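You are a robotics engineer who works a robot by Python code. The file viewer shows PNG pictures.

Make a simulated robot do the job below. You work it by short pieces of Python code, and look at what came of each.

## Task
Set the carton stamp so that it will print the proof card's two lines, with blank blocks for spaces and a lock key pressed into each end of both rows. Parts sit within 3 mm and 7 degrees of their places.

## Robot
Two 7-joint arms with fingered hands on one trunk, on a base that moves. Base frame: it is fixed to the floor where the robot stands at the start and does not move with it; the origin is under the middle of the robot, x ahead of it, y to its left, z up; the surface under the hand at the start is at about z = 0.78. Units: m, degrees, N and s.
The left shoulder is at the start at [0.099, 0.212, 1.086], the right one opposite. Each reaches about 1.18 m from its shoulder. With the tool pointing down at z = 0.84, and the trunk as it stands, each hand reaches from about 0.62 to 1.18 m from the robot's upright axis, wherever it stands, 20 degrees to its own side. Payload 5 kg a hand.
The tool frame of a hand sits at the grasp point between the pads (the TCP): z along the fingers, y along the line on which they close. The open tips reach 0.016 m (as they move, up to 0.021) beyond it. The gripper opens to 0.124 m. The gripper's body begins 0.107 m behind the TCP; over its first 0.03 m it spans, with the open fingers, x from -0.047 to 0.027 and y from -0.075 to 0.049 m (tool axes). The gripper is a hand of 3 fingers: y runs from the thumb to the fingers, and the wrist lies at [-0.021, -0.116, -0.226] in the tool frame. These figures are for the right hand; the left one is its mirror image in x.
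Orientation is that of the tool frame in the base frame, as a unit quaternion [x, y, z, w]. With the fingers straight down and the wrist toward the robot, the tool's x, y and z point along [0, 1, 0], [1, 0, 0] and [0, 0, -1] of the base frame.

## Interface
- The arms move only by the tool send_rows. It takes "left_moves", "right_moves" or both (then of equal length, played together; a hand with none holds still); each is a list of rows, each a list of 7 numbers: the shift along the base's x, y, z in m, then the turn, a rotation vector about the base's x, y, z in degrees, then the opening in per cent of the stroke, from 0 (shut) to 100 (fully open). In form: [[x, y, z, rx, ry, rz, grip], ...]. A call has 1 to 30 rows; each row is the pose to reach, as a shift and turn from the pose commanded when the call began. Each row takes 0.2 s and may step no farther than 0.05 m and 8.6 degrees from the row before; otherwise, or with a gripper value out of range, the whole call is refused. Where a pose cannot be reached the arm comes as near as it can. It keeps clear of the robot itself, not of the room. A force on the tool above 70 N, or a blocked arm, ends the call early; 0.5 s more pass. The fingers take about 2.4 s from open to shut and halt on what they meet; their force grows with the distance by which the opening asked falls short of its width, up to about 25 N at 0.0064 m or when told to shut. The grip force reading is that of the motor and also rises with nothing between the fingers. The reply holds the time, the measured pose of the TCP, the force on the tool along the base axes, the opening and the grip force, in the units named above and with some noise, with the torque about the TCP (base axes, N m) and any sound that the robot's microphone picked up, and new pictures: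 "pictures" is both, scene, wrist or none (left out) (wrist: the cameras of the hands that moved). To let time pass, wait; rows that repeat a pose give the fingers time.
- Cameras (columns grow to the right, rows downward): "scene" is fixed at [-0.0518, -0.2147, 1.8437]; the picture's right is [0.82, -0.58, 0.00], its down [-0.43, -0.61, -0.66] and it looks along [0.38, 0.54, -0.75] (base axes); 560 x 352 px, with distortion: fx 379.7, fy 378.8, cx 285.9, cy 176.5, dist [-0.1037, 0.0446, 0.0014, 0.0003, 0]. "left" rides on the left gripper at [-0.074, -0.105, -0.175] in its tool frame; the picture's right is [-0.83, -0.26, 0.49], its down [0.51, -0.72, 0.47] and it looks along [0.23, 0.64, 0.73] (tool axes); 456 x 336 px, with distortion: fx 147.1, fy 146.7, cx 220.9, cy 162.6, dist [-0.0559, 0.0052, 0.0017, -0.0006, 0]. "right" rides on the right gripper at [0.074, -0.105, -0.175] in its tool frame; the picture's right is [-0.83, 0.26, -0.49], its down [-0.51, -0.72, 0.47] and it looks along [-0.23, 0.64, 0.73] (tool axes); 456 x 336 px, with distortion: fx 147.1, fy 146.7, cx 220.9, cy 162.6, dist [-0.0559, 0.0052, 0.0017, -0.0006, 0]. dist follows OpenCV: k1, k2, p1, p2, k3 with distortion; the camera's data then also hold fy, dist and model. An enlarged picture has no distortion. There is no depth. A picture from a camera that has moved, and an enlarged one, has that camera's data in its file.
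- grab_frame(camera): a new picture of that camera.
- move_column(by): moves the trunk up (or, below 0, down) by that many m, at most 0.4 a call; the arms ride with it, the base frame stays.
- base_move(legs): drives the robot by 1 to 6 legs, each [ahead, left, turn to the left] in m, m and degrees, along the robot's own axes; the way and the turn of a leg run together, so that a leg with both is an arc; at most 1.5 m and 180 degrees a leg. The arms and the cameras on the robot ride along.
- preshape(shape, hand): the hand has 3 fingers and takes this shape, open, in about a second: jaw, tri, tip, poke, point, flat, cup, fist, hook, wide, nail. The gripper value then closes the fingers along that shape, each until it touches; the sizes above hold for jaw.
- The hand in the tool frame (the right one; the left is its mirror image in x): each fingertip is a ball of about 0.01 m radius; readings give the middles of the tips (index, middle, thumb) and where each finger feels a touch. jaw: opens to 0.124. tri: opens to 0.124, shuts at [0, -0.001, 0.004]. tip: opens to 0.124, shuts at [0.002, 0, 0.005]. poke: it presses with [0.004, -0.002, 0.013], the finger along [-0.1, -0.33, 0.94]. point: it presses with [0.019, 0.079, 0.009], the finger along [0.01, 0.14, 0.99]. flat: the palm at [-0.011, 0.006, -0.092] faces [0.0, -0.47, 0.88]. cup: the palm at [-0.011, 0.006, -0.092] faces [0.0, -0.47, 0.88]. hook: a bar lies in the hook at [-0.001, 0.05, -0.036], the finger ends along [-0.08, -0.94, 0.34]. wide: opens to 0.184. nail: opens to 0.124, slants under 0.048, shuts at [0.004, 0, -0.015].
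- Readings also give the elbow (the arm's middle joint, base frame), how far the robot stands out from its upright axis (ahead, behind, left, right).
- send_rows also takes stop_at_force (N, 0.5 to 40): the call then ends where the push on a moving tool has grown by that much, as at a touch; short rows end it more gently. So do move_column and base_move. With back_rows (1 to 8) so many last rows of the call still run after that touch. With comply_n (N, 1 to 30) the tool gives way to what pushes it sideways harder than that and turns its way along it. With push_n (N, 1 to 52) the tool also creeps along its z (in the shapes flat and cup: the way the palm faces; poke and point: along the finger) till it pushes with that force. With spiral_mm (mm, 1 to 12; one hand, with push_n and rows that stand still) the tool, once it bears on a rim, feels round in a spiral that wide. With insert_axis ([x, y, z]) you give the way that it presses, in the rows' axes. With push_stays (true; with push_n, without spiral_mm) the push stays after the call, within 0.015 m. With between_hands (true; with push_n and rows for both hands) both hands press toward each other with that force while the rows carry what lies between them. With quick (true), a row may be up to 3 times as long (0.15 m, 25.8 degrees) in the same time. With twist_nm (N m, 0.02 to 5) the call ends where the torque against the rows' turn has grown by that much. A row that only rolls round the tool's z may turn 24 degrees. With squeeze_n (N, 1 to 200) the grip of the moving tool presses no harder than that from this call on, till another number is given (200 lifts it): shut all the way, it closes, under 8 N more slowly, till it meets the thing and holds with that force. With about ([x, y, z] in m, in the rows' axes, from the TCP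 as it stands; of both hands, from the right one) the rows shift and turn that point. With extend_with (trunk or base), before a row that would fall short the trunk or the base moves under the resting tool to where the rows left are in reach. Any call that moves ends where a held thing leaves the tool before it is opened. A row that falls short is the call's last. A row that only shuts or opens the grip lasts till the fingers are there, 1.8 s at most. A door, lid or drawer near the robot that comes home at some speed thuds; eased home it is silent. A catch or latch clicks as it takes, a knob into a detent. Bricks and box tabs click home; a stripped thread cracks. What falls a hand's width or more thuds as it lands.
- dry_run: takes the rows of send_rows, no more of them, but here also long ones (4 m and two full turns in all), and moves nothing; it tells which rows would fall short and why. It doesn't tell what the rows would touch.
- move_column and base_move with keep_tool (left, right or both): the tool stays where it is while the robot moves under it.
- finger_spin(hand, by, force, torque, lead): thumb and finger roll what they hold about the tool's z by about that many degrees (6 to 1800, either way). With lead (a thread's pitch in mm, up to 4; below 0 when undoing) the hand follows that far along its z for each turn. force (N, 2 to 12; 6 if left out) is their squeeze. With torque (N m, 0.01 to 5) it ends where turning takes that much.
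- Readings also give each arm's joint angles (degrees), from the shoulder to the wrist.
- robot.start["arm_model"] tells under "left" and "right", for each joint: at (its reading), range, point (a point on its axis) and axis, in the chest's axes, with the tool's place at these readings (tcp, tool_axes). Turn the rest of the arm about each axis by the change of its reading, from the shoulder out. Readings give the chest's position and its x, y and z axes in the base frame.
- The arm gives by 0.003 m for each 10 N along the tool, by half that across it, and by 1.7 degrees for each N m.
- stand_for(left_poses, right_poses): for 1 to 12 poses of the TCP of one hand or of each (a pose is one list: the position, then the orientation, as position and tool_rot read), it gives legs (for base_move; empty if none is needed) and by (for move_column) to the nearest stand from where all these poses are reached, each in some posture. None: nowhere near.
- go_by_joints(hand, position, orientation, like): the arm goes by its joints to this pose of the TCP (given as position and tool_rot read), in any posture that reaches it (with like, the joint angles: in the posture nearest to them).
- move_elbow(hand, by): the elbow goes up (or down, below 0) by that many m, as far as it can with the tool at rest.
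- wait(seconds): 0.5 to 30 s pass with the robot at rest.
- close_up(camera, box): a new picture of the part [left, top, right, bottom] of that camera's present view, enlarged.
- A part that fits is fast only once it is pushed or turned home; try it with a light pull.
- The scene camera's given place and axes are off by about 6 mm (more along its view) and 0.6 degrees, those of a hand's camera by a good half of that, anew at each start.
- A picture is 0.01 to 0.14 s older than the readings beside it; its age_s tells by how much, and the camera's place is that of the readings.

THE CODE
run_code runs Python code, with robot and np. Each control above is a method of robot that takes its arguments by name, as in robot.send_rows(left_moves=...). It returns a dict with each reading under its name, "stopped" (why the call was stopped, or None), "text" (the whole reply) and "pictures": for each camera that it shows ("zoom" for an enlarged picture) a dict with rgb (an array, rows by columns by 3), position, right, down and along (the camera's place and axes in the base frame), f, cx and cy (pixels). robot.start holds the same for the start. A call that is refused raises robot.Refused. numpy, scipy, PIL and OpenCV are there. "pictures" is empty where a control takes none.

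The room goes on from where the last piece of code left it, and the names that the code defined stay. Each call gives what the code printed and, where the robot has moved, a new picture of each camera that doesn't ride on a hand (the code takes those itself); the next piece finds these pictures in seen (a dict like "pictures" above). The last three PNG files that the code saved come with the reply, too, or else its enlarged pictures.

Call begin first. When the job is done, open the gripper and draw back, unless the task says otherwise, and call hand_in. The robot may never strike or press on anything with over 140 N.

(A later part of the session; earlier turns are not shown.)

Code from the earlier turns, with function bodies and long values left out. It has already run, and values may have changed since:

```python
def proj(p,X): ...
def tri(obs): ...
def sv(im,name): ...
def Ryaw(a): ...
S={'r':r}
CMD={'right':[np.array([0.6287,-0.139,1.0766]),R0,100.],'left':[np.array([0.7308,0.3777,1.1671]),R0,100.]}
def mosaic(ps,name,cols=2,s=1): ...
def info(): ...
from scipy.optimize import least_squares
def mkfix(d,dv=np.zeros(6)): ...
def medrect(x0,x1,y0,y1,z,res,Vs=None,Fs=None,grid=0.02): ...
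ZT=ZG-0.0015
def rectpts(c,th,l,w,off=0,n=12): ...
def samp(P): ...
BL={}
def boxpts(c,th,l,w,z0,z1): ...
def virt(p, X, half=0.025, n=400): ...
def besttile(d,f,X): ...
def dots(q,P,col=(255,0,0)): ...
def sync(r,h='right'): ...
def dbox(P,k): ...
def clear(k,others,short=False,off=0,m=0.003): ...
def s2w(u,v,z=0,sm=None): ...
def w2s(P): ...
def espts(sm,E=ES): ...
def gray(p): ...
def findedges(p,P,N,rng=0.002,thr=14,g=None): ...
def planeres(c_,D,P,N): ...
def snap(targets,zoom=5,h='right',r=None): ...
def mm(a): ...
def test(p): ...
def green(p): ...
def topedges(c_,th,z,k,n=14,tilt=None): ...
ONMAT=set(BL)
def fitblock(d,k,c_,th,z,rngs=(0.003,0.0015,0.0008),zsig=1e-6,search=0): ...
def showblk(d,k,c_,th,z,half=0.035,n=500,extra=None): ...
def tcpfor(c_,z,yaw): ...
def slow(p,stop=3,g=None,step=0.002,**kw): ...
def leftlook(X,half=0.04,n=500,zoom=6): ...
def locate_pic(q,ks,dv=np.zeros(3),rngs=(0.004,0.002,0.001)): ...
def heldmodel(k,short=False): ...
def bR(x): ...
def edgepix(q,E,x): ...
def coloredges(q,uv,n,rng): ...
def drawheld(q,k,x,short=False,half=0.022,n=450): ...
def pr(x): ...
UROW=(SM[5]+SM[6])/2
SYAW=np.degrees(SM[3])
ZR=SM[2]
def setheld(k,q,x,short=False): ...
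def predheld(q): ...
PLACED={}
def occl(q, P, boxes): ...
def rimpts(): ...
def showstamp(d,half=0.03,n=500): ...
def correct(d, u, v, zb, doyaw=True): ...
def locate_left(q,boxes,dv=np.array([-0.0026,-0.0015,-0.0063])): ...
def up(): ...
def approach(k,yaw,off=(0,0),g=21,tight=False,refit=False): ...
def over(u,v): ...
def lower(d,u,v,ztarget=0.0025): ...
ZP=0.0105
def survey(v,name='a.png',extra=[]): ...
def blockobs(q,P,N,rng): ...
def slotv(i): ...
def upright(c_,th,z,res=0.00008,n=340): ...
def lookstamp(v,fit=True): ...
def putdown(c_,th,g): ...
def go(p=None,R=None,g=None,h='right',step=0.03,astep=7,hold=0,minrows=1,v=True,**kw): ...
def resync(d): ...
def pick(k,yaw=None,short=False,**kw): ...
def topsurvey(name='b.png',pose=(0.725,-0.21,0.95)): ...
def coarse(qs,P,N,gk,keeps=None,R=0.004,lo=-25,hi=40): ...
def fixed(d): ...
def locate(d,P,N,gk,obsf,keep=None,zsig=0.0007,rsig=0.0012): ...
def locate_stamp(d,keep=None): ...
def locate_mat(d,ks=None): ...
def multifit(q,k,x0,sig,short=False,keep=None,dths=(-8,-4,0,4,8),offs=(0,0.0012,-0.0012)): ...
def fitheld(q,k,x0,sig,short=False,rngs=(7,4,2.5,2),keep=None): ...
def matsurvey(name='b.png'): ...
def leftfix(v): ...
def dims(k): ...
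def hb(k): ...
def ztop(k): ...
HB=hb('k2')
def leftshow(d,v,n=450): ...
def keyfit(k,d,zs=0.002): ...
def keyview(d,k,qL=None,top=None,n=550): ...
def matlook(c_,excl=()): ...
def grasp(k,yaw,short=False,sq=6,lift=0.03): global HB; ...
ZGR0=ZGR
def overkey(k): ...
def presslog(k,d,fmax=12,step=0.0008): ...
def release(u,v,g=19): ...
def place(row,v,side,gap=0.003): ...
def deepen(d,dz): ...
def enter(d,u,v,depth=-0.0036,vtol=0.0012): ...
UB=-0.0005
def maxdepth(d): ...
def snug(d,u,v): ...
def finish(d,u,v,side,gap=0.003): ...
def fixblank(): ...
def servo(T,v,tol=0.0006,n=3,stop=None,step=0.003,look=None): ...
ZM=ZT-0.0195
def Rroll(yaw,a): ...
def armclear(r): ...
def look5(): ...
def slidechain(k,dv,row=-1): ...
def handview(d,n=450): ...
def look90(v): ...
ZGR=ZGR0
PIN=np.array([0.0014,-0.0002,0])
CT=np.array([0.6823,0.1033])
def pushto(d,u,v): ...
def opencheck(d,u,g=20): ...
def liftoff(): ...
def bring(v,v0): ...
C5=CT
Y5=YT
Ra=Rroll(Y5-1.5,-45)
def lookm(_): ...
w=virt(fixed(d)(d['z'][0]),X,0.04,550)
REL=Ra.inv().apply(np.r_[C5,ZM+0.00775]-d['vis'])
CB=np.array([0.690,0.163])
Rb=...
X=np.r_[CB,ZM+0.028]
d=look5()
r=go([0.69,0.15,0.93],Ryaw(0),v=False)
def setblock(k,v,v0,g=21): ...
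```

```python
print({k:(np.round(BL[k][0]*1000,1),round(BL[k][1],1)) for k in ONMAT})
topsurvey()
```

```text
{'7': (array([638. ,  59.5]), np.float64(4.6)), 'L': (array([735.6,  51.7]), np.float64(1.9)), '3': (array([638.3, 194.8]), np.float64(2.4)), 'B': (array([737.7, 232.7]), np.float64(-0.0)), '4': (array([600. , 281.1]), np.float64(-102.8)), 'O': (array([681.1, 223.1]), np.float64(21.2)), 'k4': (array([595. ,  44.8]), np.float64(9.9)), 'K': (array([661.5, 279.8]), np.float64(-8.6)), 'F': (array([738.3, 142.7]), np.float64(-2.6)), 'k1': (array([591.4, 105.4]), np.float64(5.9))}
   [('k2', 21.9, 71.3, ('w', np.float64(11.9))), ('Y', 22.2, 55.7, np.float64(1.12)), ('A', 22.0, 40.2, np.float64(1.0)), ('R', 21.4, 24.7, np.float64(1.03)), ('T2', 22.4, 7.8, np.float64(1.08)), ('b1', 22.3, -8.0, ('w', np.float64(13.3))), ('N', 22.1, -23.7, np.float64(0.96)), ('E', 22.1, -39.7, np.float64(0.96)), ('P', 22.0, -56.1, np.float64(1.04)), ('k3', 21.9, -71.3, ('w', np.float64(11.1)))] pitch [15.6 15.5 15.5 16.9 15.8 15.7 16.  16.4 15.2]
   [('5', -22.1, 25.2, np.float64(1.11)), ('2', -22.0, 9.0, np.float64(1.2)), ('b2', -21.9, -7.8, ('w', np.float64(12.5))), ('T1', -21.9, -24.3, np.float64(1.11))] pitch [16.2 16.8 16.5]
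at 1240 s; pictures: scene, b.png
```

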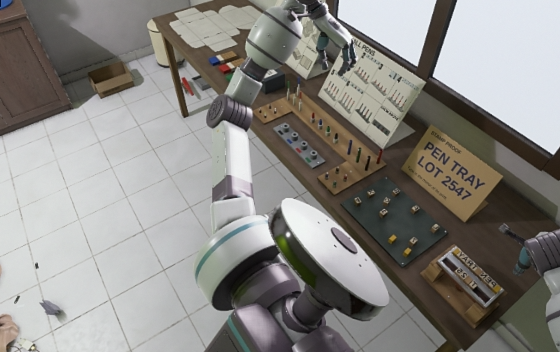

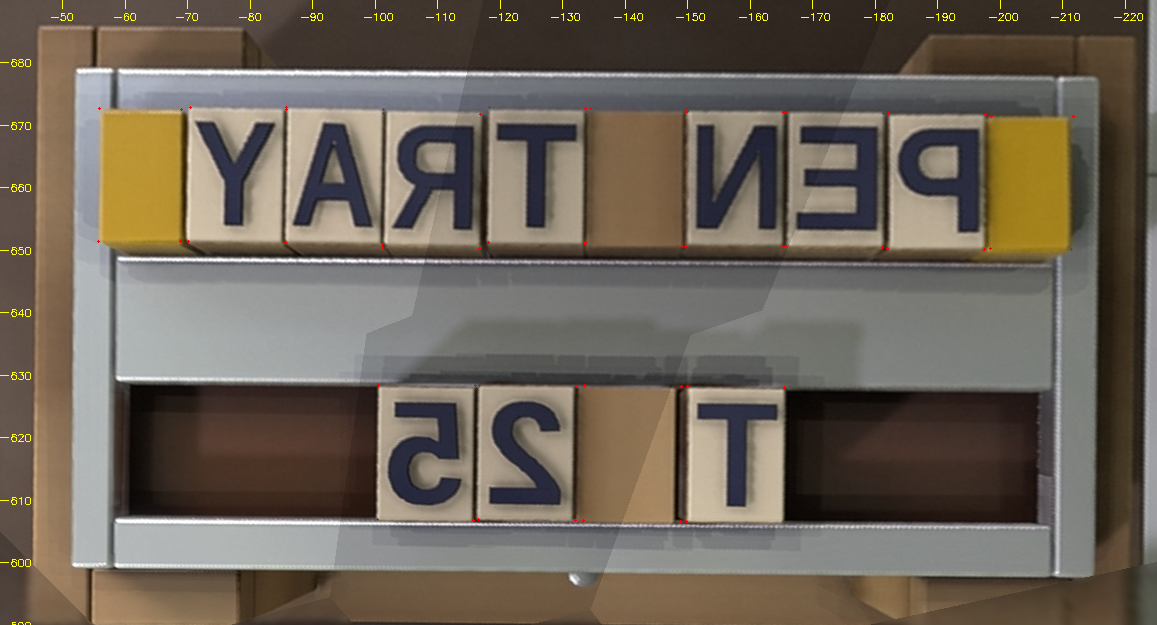

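```python
matsurvey('b.png')
```

```text
999 {'3': ([0.0, -0.0], -0.1, True), '4': ([0.1, 0.0], 0.1, False), '7': ([-0.1, -0.0], 0.3, True), 'B': ([-0.0, 0.0], 0.0, True), 'F': ([-0.0, 0.0], -0.1, True), 'K': ([0.0, 0.0], -0.2, True), 'L': ([0.0, 0.0], -0.0, True), 'O': ([-0.0, 0.0], 0.2, True), 'k1': ([0.0, 0.0], 0.6, True), 'k4': ([-0.1, -0.1], -0.5, True)}
at 1243 s; pictures: scene, b.png
```

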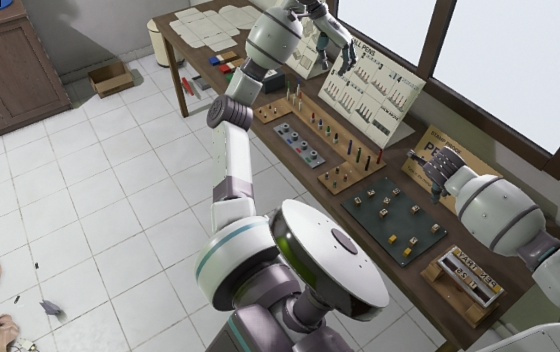

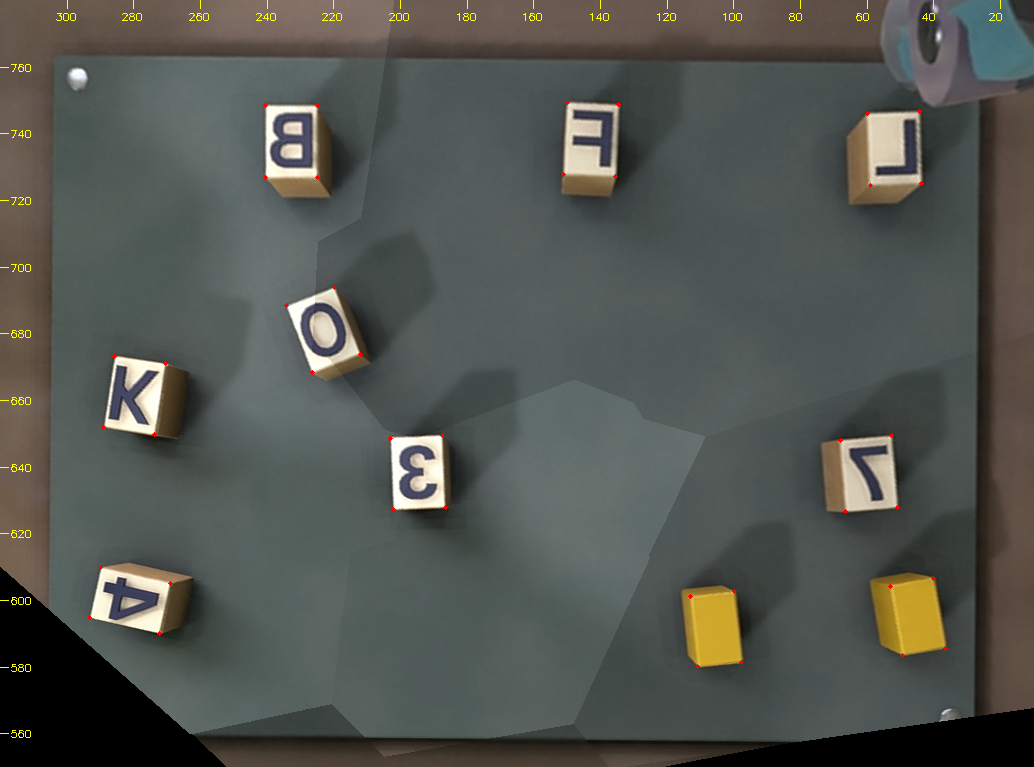

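```python
for k in ['O','L','7','k1','k4']: print(k,clear(k,ONMAT))
print('4 short',clear('4',ONMAT,True))
print(ZGR-ZGR0,PIN,UB)
ok=setblock('O',-0.0400,-0.0440)
```

```text
O [(np.float64(13.6), 'B'), (np.float64(5.5), '3')]
L [(np.float64(72.5), 'F'), (np.float64(52.5), '7')]
7 [(np.float64(45.0), 'k4'), (np.float64(1.0), 'k4')]
k1 [(np.float64(33.0), '7'), (np.float64(45.3), 'k4')]
k4 [(np.float64(-0.1), '7'), (np.float64(44.1), '7')]
4 short [(np.float64(19.6), 'K'), (np.float64(58.0), 'K')]
0.0 [ 0.0014 -0.0002  0.    ] -0.0005
O hover err [ 2.4 -0.6  0.8] dv [ 0.3 -0.1  0.8] 261 j [139.2, 12.0, -97.0, 107.7, -118.9, 75.1, -97.3] elb [0.5776, -0.2792, 1.1165]
   down err [-1.6 -0.5 -0.9] 218 None [[0.0012, 0.0221, 0.005], [-0.0005, -0.0234, 0.0037]]
   down err [-0.3 -0.5  0.2] 231
   held: w 0.0204 5.3 tool [1.8 1.2 4.4] dz -0.2 dyaw 4.3 moved [1.  0.4] [13, 14, 12, 12, 5, 4, 0] 184
  bot [-21.2 -39.2  19.3] yaw -2.2 tilt [ 0.4 -0.1] slip [0.1 0.3] n 230 [14, 14, 12, 11, 5, 4, 0] F [-0.1 -0.2  0.1]
  bot [-23.  -44.1  19. ] yaw -0.4 tilt [ 0.4 -0.1] slip [-0. -0.] n 237 [14, 14, 12, 12, 4, 4, 1] F [-0.   0.1 -0.1]
  bot [-22.3 -44.3   2. ] yaw -0.5 tilt [-0.1 -0. ] slip [ 0.3 -0.4] n 216 [8, 0, 12, 6, 3, 4, 3] F [0.  0.3 0.1]
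  bot [-23.2 -44.6  -2.5] yaw 0.3 tilt [ 0.2 -0.1] slip [ 0.1 -0.1] n 203 [14, 0, 9, 6, 5, 4, 0] F [ 0.4 -0.3 -0.2]
  bot [-22.5 -39.9  -1.9] yaw 0.0 tilt [ 0.5 -0.1] slip [0.1 0. ] n 215 [14, 0, 0, 1, 4, 4, 0] F [-0.2 -0.  -0.1]
   opened [[0.0023, 0.0214, 0.0046], [0.0004, -0.0212, 0.004]] None [0.2 0.2 0.4] top at [-18.4 -42.9] -0.3 [17, 1, 25, 0]
seated False
at 1269 s; pictures: scene, a.png
```

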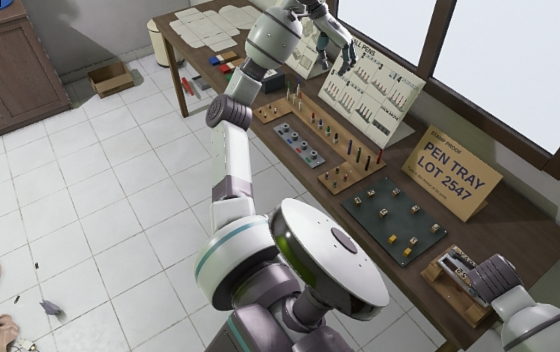

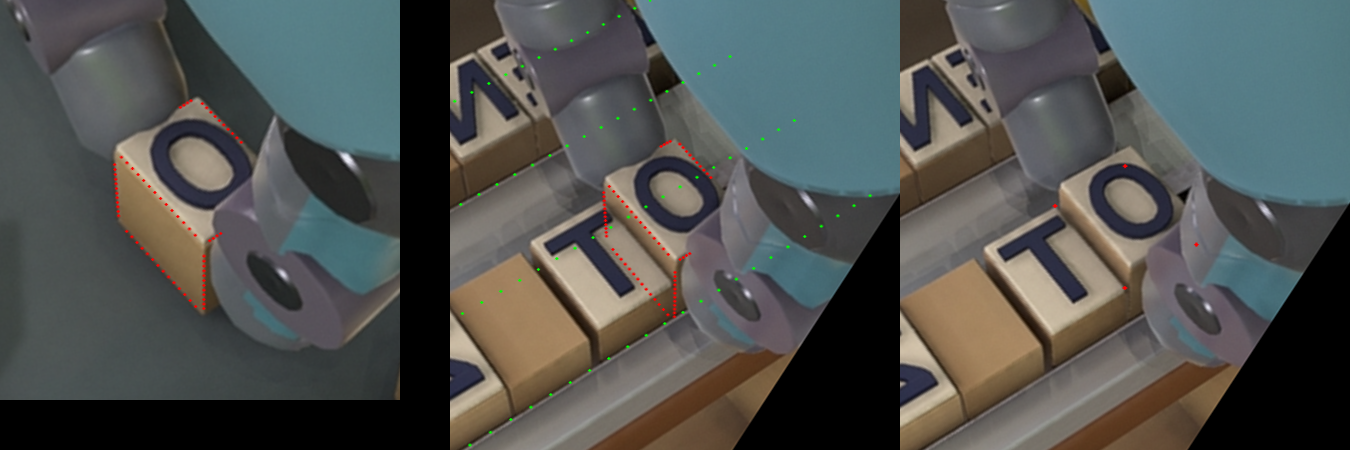

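```python
r=robot.wait(seconds=0.5)
d=lookstamp(-0.04)
z=ZR+ZP+0.0005; X=np.r_[PLACED['O'][0],z]
q=besttile(d,fixed(d),X)
for dz in np.arange(0,0.0081,0.001):
    fb=fitblock(d,'O',*PLACED['O'],z+dz,search=0.002); print(mm(dz),mm(w2s(np.r_[fb[0],z+dz])[:2]),round(fb[1]-SYAW,1),fb[3])
w=virt(q,X,0.03,900); sv(w,'a.png')
print(d['r']['right_fingertips'],mm(w2s(d['vis'])),d['r'].get('right_touch'))
```

```text
0.0 [-23.5 -41. ] -0.6 [3, 0, 20, 0]
1.0 [-19.7 -41.7] -8.1 [5, 2, 8, 2]
2.0 [-19.7 -42.1] -0.4 [17, 4, 25, 1]
3.0 [-20.4 -41.7] -0.6 [17, 3, 25, 2]
4.0 [-21.  -41.3] -0.6 [17, 2, 25, 4]
5.0 [-21.7 -41. ] -0.4 [17, 0, 25, 4]
6.0 [-22.3 -40.6] -0.2 [17, 0, 25, 4]
7.0 [-23.  -40.2] -0.2 [17, 0, 26, 5]
8.0 [-23.6 -39.7] -0.1 [17, 0, 26, 4]
Traceback (most recent call last):
  File "code113", line 7, in <module>
    w=virt(q,X,0.03,900); sv(w,'a.png')
                          ~~^^^^^^^^^^^
  File "code3", line 37, in sv
    def sv(im,name): Image.fromarray(im).save(name)
                     ~~~~~~~~~~~~~~~^^^^
AttributeError: 'dict' object has no attribute '__array_interface__'
at 1270 s; pictures: scene, 2774_zoom.png, 2775_zoom.png
```

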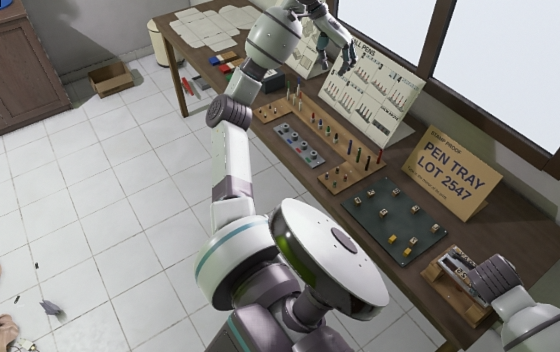

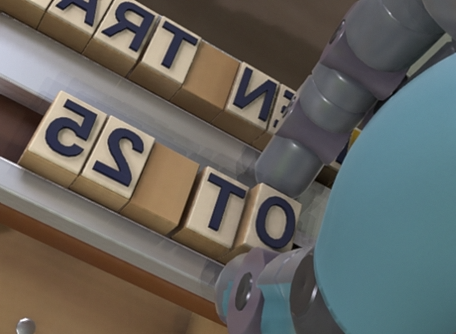

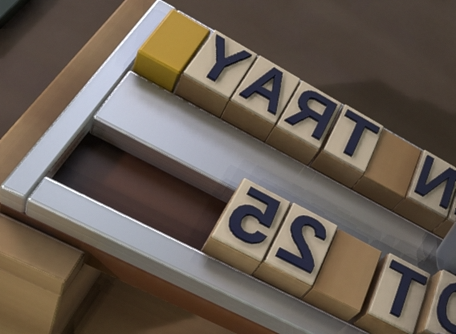

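```python
w=virt(q,X,0.03,900); dots(w,boxpts(s2w(-0.0217,-0.041)[:2],SYAW,*dims('O'),0,z+0.005)[4:]); mosaic([w],'a.png',1)
print(d['r']['right_fingertips'],mm(w2s(d['vis'])),d['r'].get('right_touch'))
for t in d['r']['right_fingertips']: print(mm(w2s(d['vis']+d['R'].apply(t))))
print(dims('O'),mm(ZP),mm(ZT),mm(ZR))
```

```text
[[0.0023, 0.0214, 0.0046], [-0.0125, -0.0029, -0.0712], [0.0004, -0.0212, 0.004]] [-24.5 -42.7  21.8] None
[ -3.  -41.2  17.3]
[-28.1 -55.1  93. ]
[-45.7 -41.6  17.8]
(0.0215, 0.0155) 10.5 806.6 872.1
at 1270 s; pictures: a.png
```

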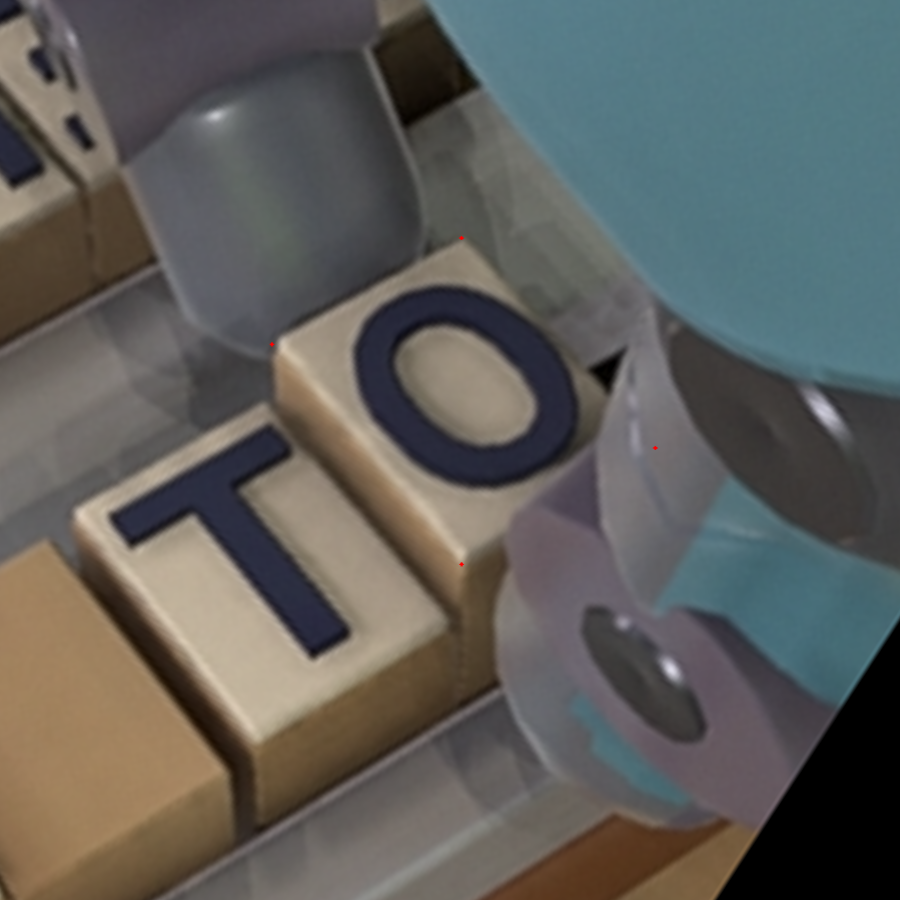

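```python
def heightfit(d,k,v,u=-UROW):
    z=ZR+ZP+0.0005+ztop(k)-ZT; best=[]
    for dz in np.arange(-0.001,0.0091,0.001):
        fb=fitblock(d,k,s2w(u,v)[:2],SYAW,z+dz,search=0.002); uv=w2s(np.r_[fb[0],z+dz])
        if sum(fb[3])>=30: best.append((abs(uv[0]-u),float(mm(dz)),mm(uv[:2]).tolist(),round(fb[1]-SYAW,1),fb[3]))
    print('   height',sorted(best)[:2]); X=np.r_[s2w(u,v)[:2],z]
    return virt(besttile(d,fixed(d),X),X,0.03,600)
print(mm(CMD['right'][0]),mm(d['vis']),mm(d['tcp']))
go(CMD['right'][0]+[0.001,0,0],step=0.0005,hold=2,v=False)
d=lookstamp(-0.04); print(mm(w2s(d['vis'])),d['r'].get('right_touch'),d['r']['right_mean force']); w=heightfit(d,'O',-0.0405); mosaic([w],'a.png',1)
```

```text
[ 614.6 -176.   893.9] [ 614.6 -176.   894. ] [ 616.2 -176.1  894.4]
[-22.5 -42.6  20.9] None [-0.14, 0.12, 0.11]
   height [(np.float64(0.0001825967234046072), 5.0, [-22.1, -39.5], np.float64(2.4), [13, 0, 22, 3]), (np.float64(0.000455061740423042), 4.0, [-21.5, -39.9], np.float64(2.3), [13, 0, 22, 2])]
at 1271 s; pictures: scene, a.png
```

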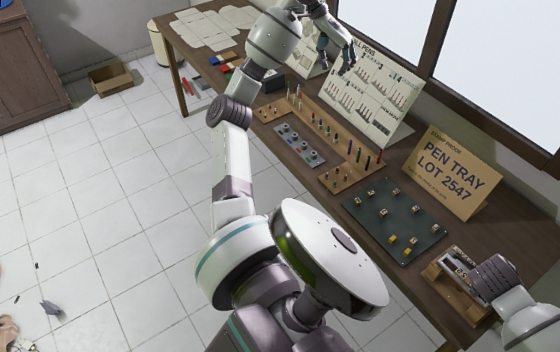

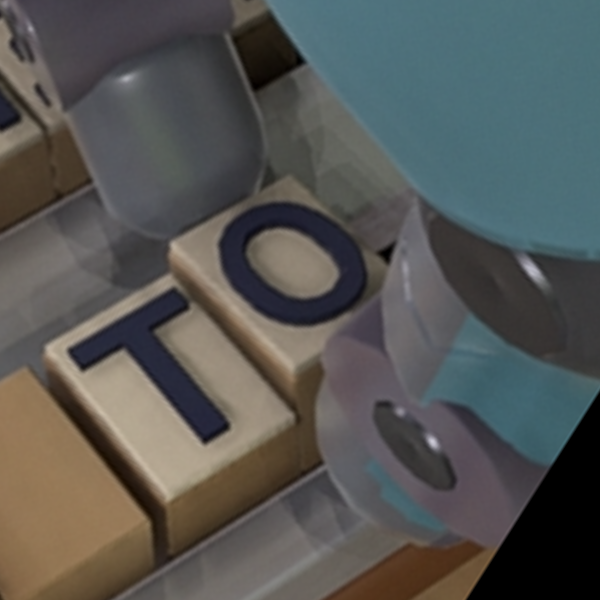

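```python
print(HB)
d=lookstamp(-0.04)
z=ZR+ZP+0.0005; X=np.r_[s2w(-UROW,-0.04)[:2],z+0.004]
q=besttile(d,fixed(d),X)
w=virt(q,X,0.025,900); mosaic([w],'a.png',1)
print(mm(w2s(d['vis'])))
```

```text
0.0195
[-22.5 -42.6  20.9]
at 1272 s; pictures: scene, a.png
```

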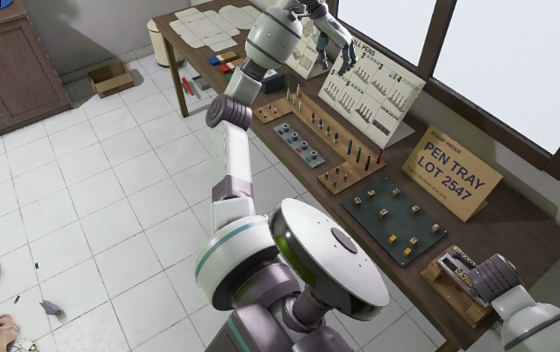

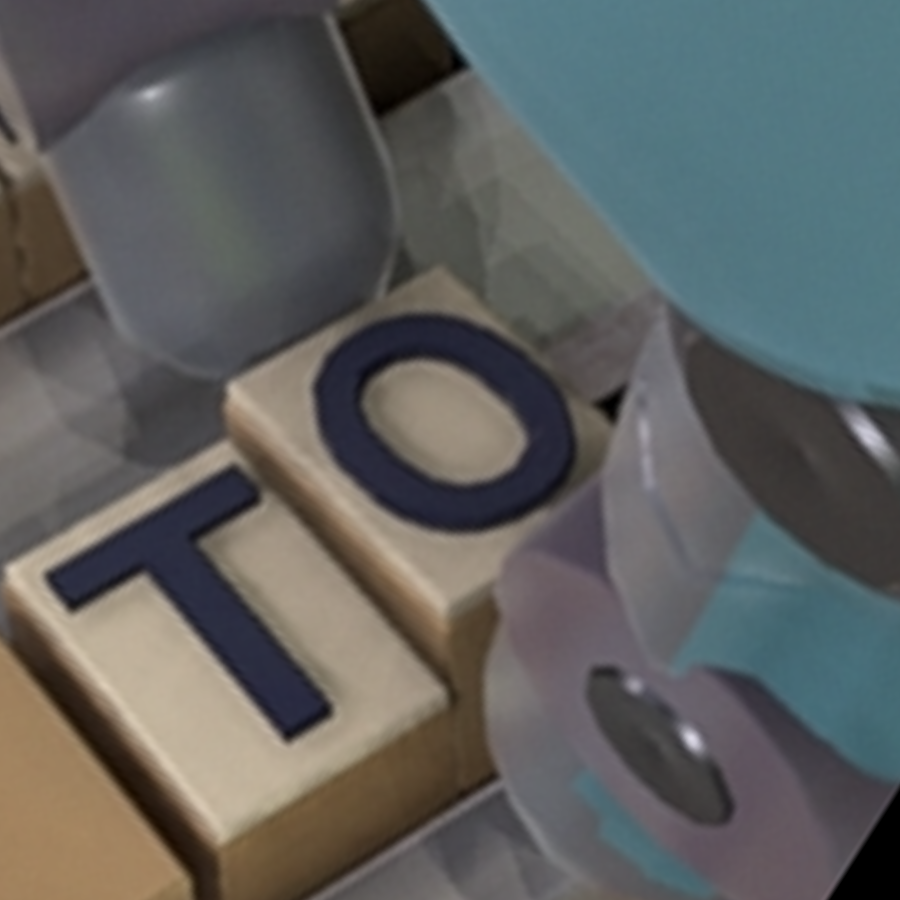

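```python
def cornerfit(w,k,pts,x0):
    l,wd=dims(k); P={'fl':[l/2,wd/2,0],'fr':[l/2,-wd/2,0],'nl':[-l/2,wd/2,0],'nr':[-l/2,-wd/2,0]}
    A=np.array([P[n] for n in pts]); U=np.array([pts[n] for n in pts],float)
    def res(y): return np.r_[(proj(w,bR(y).apply(A)+y[:3])-U).ravel()/4,(y[3]-SYAW)/1.0,y[4]/3,(w2s(y[:3]+bR(y).apply([0,0,-(y[2]-ZR)]))[0]+UROW)/0.0003]
    s=least_squares(res,x0,x_scale=[1e-3]*3+[1]*3); y=s.x
    print(k,mm(w2s(y[:3])),round(y[3]-SYAW,1),y[4:].round(1),np.round(s.fun,1)); return y
y=cornerfit(w,'O',{'fl':(228,385),'fr':(441,265),'nl':(447,615)},np.r_[X,SYAW,0,0])
y=cornerfit(w,'T1',{'fl':(5,570),'nl':(220,840),'nr':(447,700)},np.r_[s2w(-UROW,-0.0243,0.011),SYAW,0,0])
```

```text
O [-20.3 -41.   14. ] 0.1 [1.4 6.7] [-0.9  0.4  0.8 -0.2  0.1 -0.1  0.1  0.5  0.1]
T1 [-21.8 -24.7   9.8] -0.4 [1.3 0.4] [-0.6  0.3 -0.7  0.1  1.4 -0.2 -0.4  0.4  0.3]
at 1272 s; pictures: none, as the robot has not moved
```

```python
r=go(CMD['right'][0]+[-0.0025,0,0],step=0.0005,hold=2,v=False)
d=lookstamp(-0.04); print(mm(w2s(d['vis'])),d['r'].get('right_touch'),d['r']['right_mean force']); w=heightfit(d,'O',-0.0405); mosaic([w],'a.png',1)
```

```text
[-24.5 -42.5  22.4] None [0.05, -0.09, -0.28]
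   height [(np.float64(0.00019399100303279376), 0.0, [-22.1, -41.0], np.float64(0.3), [21, 4, 27, 0]), (np.float64(0.00043776976455135383), -1.0, [-21.5, -41.3], np.float64(0.4), [21, 5, 27, 1])]
at 1274 s; pictures: scene, a.png
```

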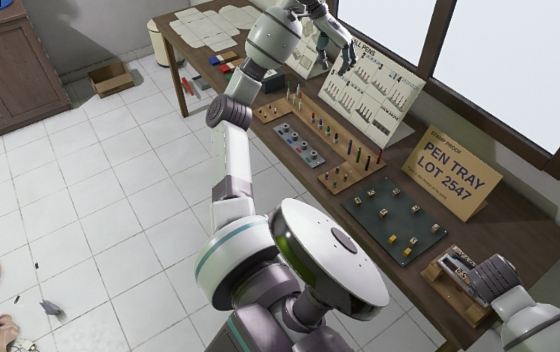

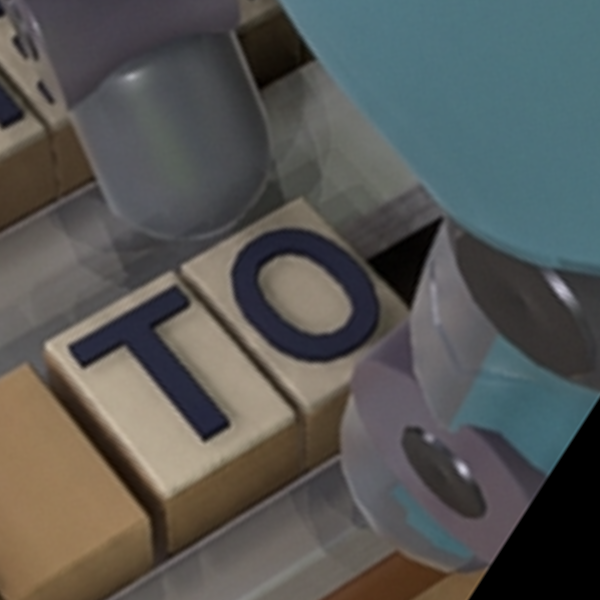

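```python
PLACED['O']=[s2w(-UROW,-0.0408)[:2],SYAW]
liftoff(); topsurvey(); fixblank()
```

```text
[('k2', 21.9, 71.4, ('w', np.float64(11.9))), ('Y', 22.2, 55.7, np.float64(1.1)), ('A', 22.0, 40.2, np.float64(0.98)), ('R', 21.5, 24.6, np.float64(1.04)), ('T2', 22.5, 7.9, np.float64(1.07)), ('b1', 22.3, -8.0, ('w', np.float64(13.1))), ('N', 22.1, -23.7, np.float64(0.97)), ('E', 22.1, -39.7, np.float64(0.96)), ('P', 22.1, -56.0, np.float64(1.03)), ('k3', 21.9, -71.3, ('w', np.float64(11.1)))] pitch [15.7 15.5 15.6 16.7 15.9 15.7 16.  16.3 15.3]
   [('5', -22.1, 25.3, np.float64(1.11)), ('2', -22.0, 9.0, np.float64(1.2)), ('b2', -21.9, -7.8, ('w', np.float64(12.5))), ('T1', -21.9, -24.3, np.float64(1.12)), ('O', -22.0, -40.4, np.float64(1.06))] pitch [16.3 16.8 16.5 16.1]
at 1279 s; pictures: scene, b.png
```

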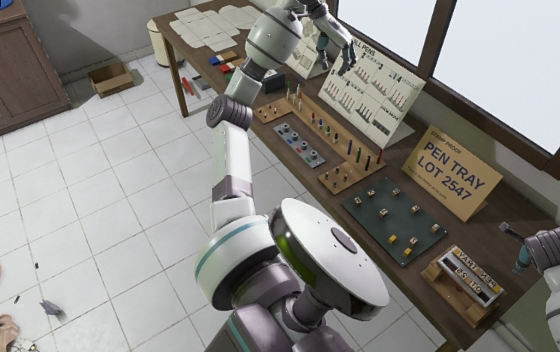

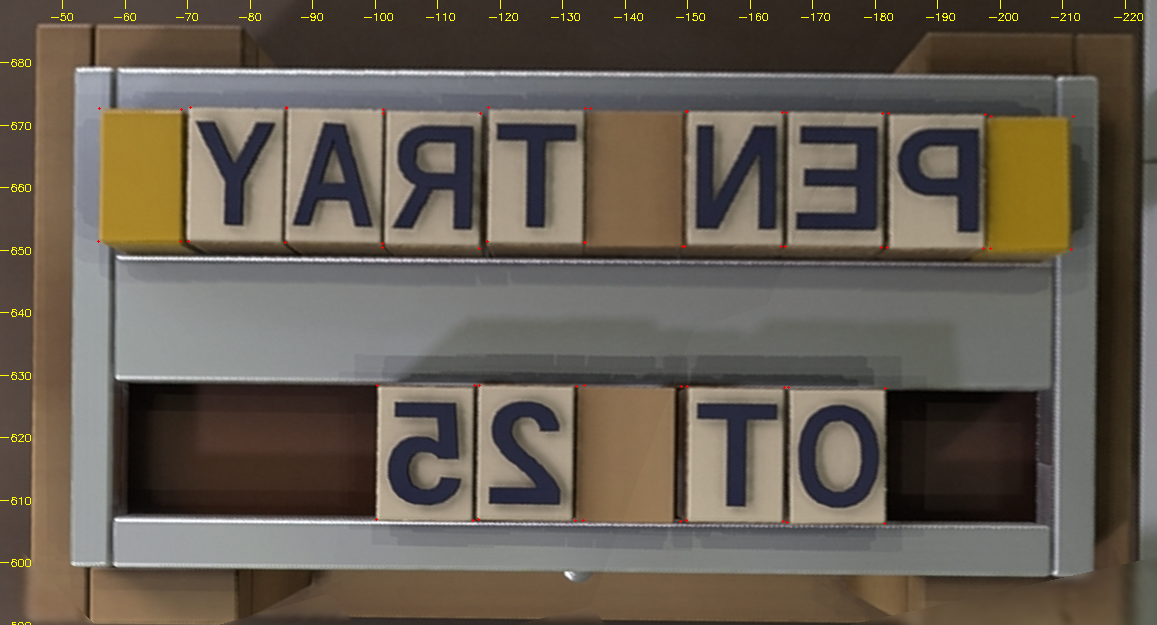

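```python
UB=-0.0003
ok=setblock('L',-0.0550,-0.0595)
```

```text
L hover err [ 0.4 -1.1 -2.1] dv [-1.5  0.7  0.3] 175 j [139.6, 28.1, -98.9, 113.8, -120.3, 80.8, -90.0] elb [0.544, -0.4052, 1.1115]
   down err [-0.9 -0.9  1.7] 166 None [[0.0017, 0.0219, 0.0047], [0.0, -0.0245, 0.0045]]
   down err [0.2 0.3 0.5] 159
   held: w 0.0201 6.3 tool [1.4 1.  4.1] dz -0.7 dyaw 3.7 moved [1.8 0.1] [14, 14, 12, 12, 1, 4, 1] 111
  bot [-20.8 -57.3  16.7] yaw -1.1 tilt [-0.1 -0. ] slip [0.1 0.5] n 235 [14, 14, 11, 5, 0, 1, 0] F [ 0.4  0.6 -0.2]
  bot [-21.7 -60.   16.8] yaw -0.2 tilt [-0.2  0. ] slip [-0.2 -0.1] n 211 [14, 14, 12, 11, 3, 1, 0] F [-0.5 -0.1 -0.3]
  bot [-23.4 -60.4   2.9] yaw -0.1 tilt [-0.3  0.1] slip [-0.2  0.1] n 205 [14, 14, 12, 5, 0, 4, 0] F [-0.1  0.1  0.2]
  bot [-21.9 -60.2   2. ] yaw -0.2 tilt [-0.6  0.1] slip [-0.1  0.1] n 200 [14, 2, 12, 3, 0, 4, 0] F [-0.   0.1  0.3]
  bot [-22.4 -59.3  -1.4] yaw -0.7 tilt [-0.6  0.1] slip [-0.2  0.1] n 174 [14, 0, 6, 0, 0, 4, 1] F [-1.3 -0.3  0.2]
   sweep 0.7 0.7
  bot [-22.4 -59.   -2.7] yaw 0.1 tilt [-0.7  0.2] slip [-0.5  0.3] n 164 [14, 0, 2, 0, 0, 4, 0] F [-1.6 -0.5  0.5]
  bot [-23.  -55.4  -2.6] yaw 0.6 tilt [-0.2  0. ] slip [-0.2  0.5] n 182 [14, 0, 0, 0, 0, 3, 0] F [ 0.5 -0.9  2.6]
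  bot [-22.6 -54.7  -2.7] yaw 0.7 tilt [-0.1  0.1] slip [-0.2  0.4] n 187 [10, 0, 0, 0, 1, 3, 0] F [-0.5  0.3  0.4]
   opened [[0.0024, 0.0228, 0.005], [0.0005, -0.0236, 0.0041]] [[0.0028, 0.0341, 0.0054], None, None] [-2.1 -0.   1.4] top at [-22.2 -56.8] 0.6 [19, 2, 24, 0]
seated False
at 1311 s; pictures: scene, a.png
```

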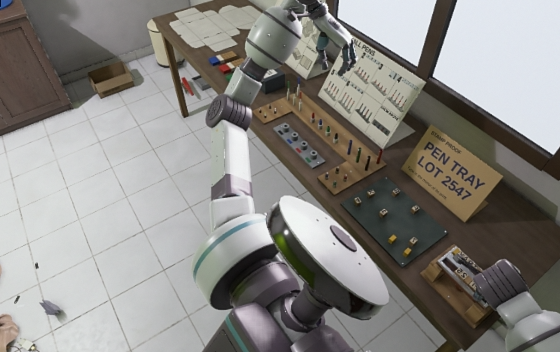

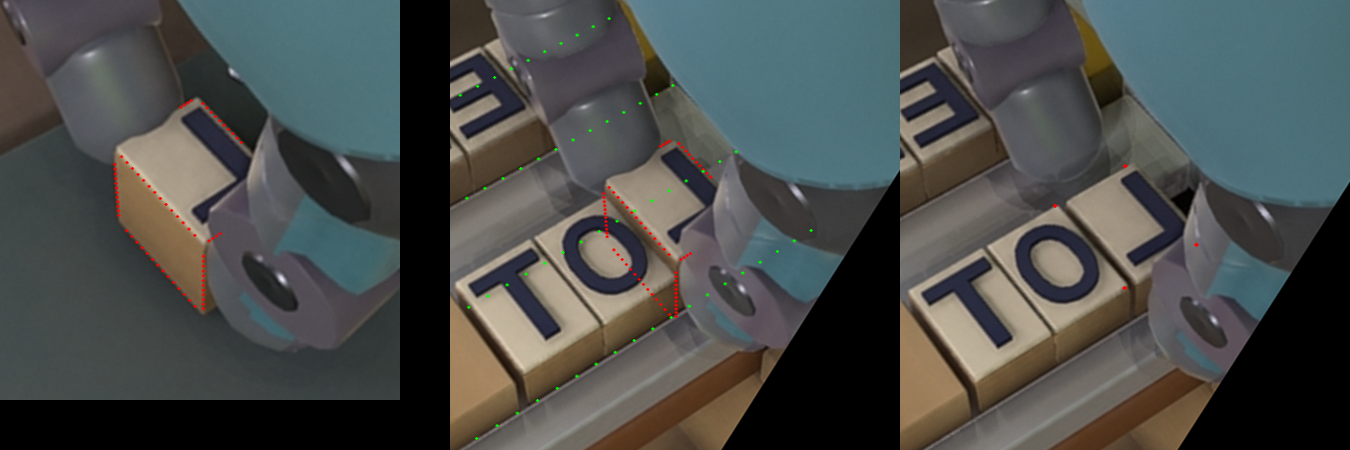

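```python
PLACED['L']=[s2w(-UROW,-0.0565)[:2],SYAW]
go(CMD['right'][0]+[-0.0008,0,0.0003],step=0.0005,v=False)
liftoff(); topsurvey(); fixblank()
```

```text
[('k2', 21.9, 71.4, ('w', np.float64(12.0))), ('Y', 22.1, 55.7, np.float64(1.11)), ('A', 22.1, 40.2, np.float64(1.0)), ('R', 21.5, 24.6, np.float64(1.04)), ('T2', 22.4, 7.8, np.float64(1.08)), ('b1', 22.3, -7.9, ('w', np.float64(13.3))), ('N', 22.1, -23.7, np.float64(0.97)), ('E', 22.1, -39.7, np.float64(0.96)), ('P', 21.9, -55.9, np.float64(1.04)), ('k3', 21.9, -71.3, ('w', np.float64(11.2)))] pitch [15.7 15.5 15.6 16.8 15.7 15.8 16.  16.2 15.4]
   [('5', -22.1, 25.2, np.float64(1.11)), ('2', -21.9, 9.0, np.float64(1.21)), ('b2', -21.9, -7.6, ('w', np.float64(12.5))), ('T1', -21.9, -23.9, np.float64(1.14)), ('O', -21.9, -39.7, np.float64(1.05)), ('L', -21.8, -56.6, np.float64(1.14))] pitch [16.2 16.6 16.3 15.8 16.9]
at 1317 s; pictures: scene, b.png
```

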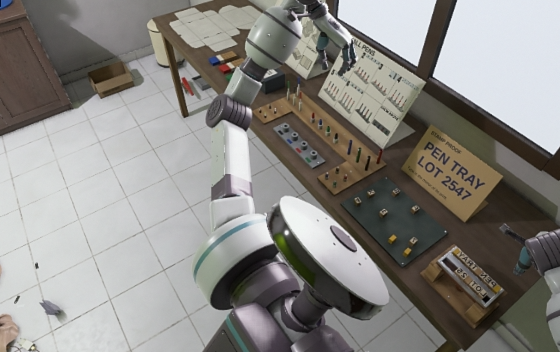

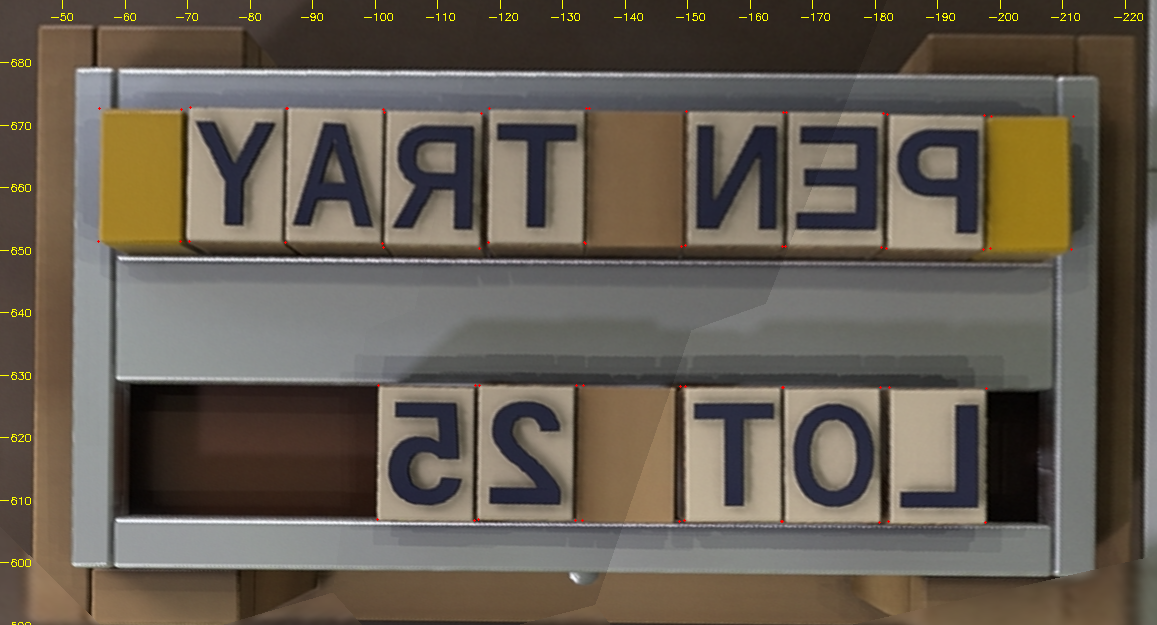

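```python
ws=pick('4',BL['4'][1]+90-2,short=True,g=17)
mosaic(ws,'a.png',2)
```

```text
4 hover err [ 0.7  1.  -0.6] dv [ 0.6 -2.4 -0.5] 173 j [140.4, -4.8, -96.4, 103.6, -111.7, 100.1, -58.6] elb [0.5758, -0.14, 1.1297]
   down err [ 1.  -1.8  1.1] 167 None [[0.0017, 0.0202, 0.0063], [-0.0001, -0.0213, 0.0038]]
   down err [-0.3 -0.4 -0.3] 172
   held: w 0.0105 6.4 tool [ 1.7 -0.4  4. ] dz -0.1 dyaw 4.5 moved [-0.3 -0.1] [14, 14, 12, 12, 7, 4, 0] 102
at 1332 s; pictures: scene, a.png
```

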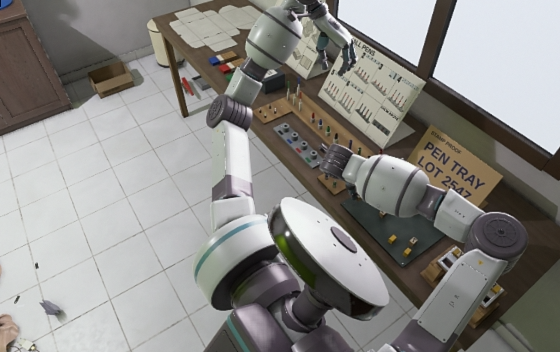

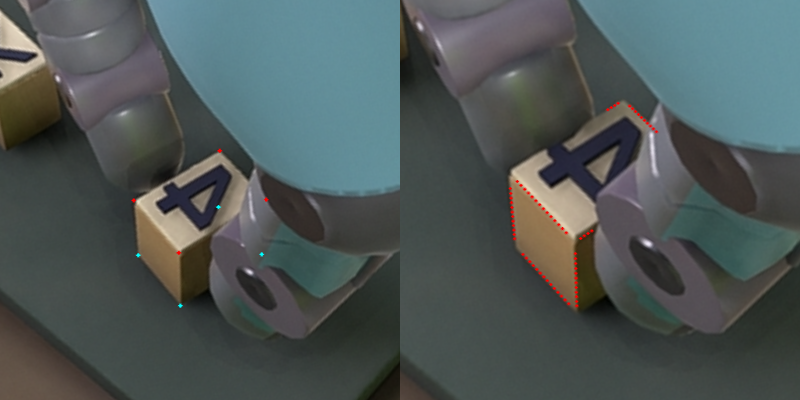

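```python
w=putdown(np.array([0.686,0.148]),-38,17); mosaic([w],'a.png',1)
print(clear('4',ONMAT))
```

```text
put: height 1.6 [686.6 149.1] -38.2 150 [132.8, 25.8, -94.5, 111.8, -113.8, 58.2, -133.4]
   now 4 [686.5 149.7] -42.1 [28, 27, 20, 27] 171
[(np.float64(13.1), 'F'), (np.float64(19.3), '3')]
at 1345 s; pictures: scene, a.png
```

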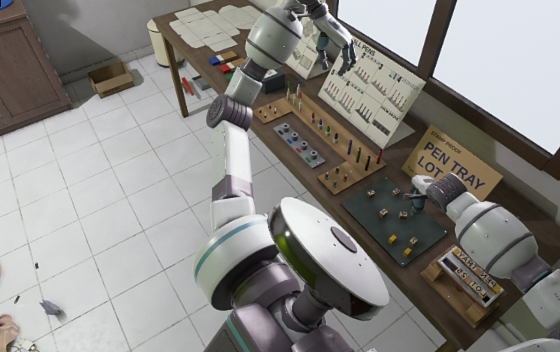

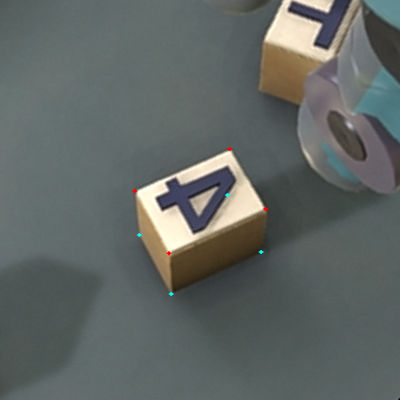

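```python
UB=-0.0004
ok=setblock('4',0.0393,0.0445)
```

```text
4 hover err [-2.6  1.8 -0.5] dv [-0.7 -0.1  0.8] 257 j [144.9, 4.6, -103.1, 101.2, -101.0, 103.4, -42.6] elb [0.5758, -0.2156, 1.1598]
   down err [ 0.3  1.2 -0.4] 200 None [[0.0019, 0.0222, 0.0058], [-0.0003, -0.0236, 0.0039]]
   down err [-0.1 -0.2  0.5] 199
   held: w 0.0156 6.0 tool [1.5 0.4 4.5] dz -0.4 dyaw 3.4 moved [ 0.3 -0.4] [14, 14, 12, 7, 10, 4, 0] 129
  bot [-21.5  44.9  17.8] yaw -2.1 tilt [-0.  0.] slip [0.1 0.5] n 329 [14, 14, 12, 11, 10, 4, 0] F [ 0.1  0.1 -0.2]
  bot [-21.9  44.   17.8] yaw 1.0 tilt [-0.  -0.2] slip [ 0.  -0.3] n 306 [14, 14, 12, 11, 10, 4, 0] F [ 0.  -0.2  0.1]
  bot [-22.4  44.8   2.6] yaw 1.2 tilt [-0.1 -0.1] slip [-0.1 -0.1] n 230 [14, 14, 12, 11, 10, 4, 0] F [ 0.2 -0.1 -0. ]
  bot [-22.3  45.1   2.8] yaw -0.7 tilt [ 0.3 -0.2] slip [0.2 0.1] n 269 [14, 14, 12, 7, 10, 4, 0] F [ 0.2 -0.3  0. ]
  bot [-22.   44.5  -3.1] yaw -0.1 tilt [ 0.2 -0.1] slip [0.1 0.1] n 247 [14, 0, 10, 10, 10, 4, 0] F [-1.3 -0.   0.1]
  bot [-22.6  40.2  -2.9] yaw -0.0 tilt [-0.2 -0.2] slip [0.3 0. ] n 245 [14, 0, 11, 9, 10, 4, 0] F [0.3 0.1 0.4]
  bot [-22.9  38.2  -3.5] yaw 0.1 tilt [-0.  -0.2] slip [ 0.3 -0. ] n 233 [14, 0, 10, 8, 10, 4, 0] F [ 0.2  0.1 -0.4]
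  bot [-22.4  39.   -2.6] yaw -0.1 tilt [-0.1 -0.1] slip [0.2 0. ] n 252 [14, 0, 11, 10, 10, 4, 0] F [0.  0.1 0. ]
   opened [[0.0017, 0.0212, 0.0047], [0.0001, -0.024, 0.004]] None [-0.2 -0.3  0.1] top at [-22.1  39.8] -0.0 [28, 5, 28, 16]
seated True
   [('k2', 21.9, 71.4, ('w', np.float64(12.0))), ('Y', 22.2, 55.7, np.float64(1.12)), ('A', 22.1, 40.2, np.float64(1.0)), ('R', 21.5, 24.6, np.float64(1.05)), ('T2', 22.5, 7.9, np.float64(1.08)), ('b1', 22.2, -8.0, ('w', np.float64(13.0))), ('N', 22.1, -23.7, np.float64(0.95)), ('E', 22.1, -39.6, np.float64(0.96)), ('P', 21.9, -55.9, np.float64(1.03)), ('k3', 21.9, -71.3, ('w', np.float64(11.2)))] pitch [15.7 15.5 15.6 16.7 15.9 15.7 15.9 16.3 15.4]
   [('4', -22.2, 39.2, np.float64(0.97)), ('5', -22.1, 21.6, np.float64(1.12)), ('2', -22.1, 5.5, np.float64(1.2)), ('b2', -21.9, -7.5, ('w', np.float64(13.0))), ('T1', -21.7, -25.8, np.float64(1.1)), ('O', -21.8, -41.5, np.float64(1.05)), ('L', -21.8, -57.5, np.float64(1.14))] pitch [17.6 16.1 13.  18.3 15.7 16. ]
at 1383 s; pictures: scene, a.png, b.png
```

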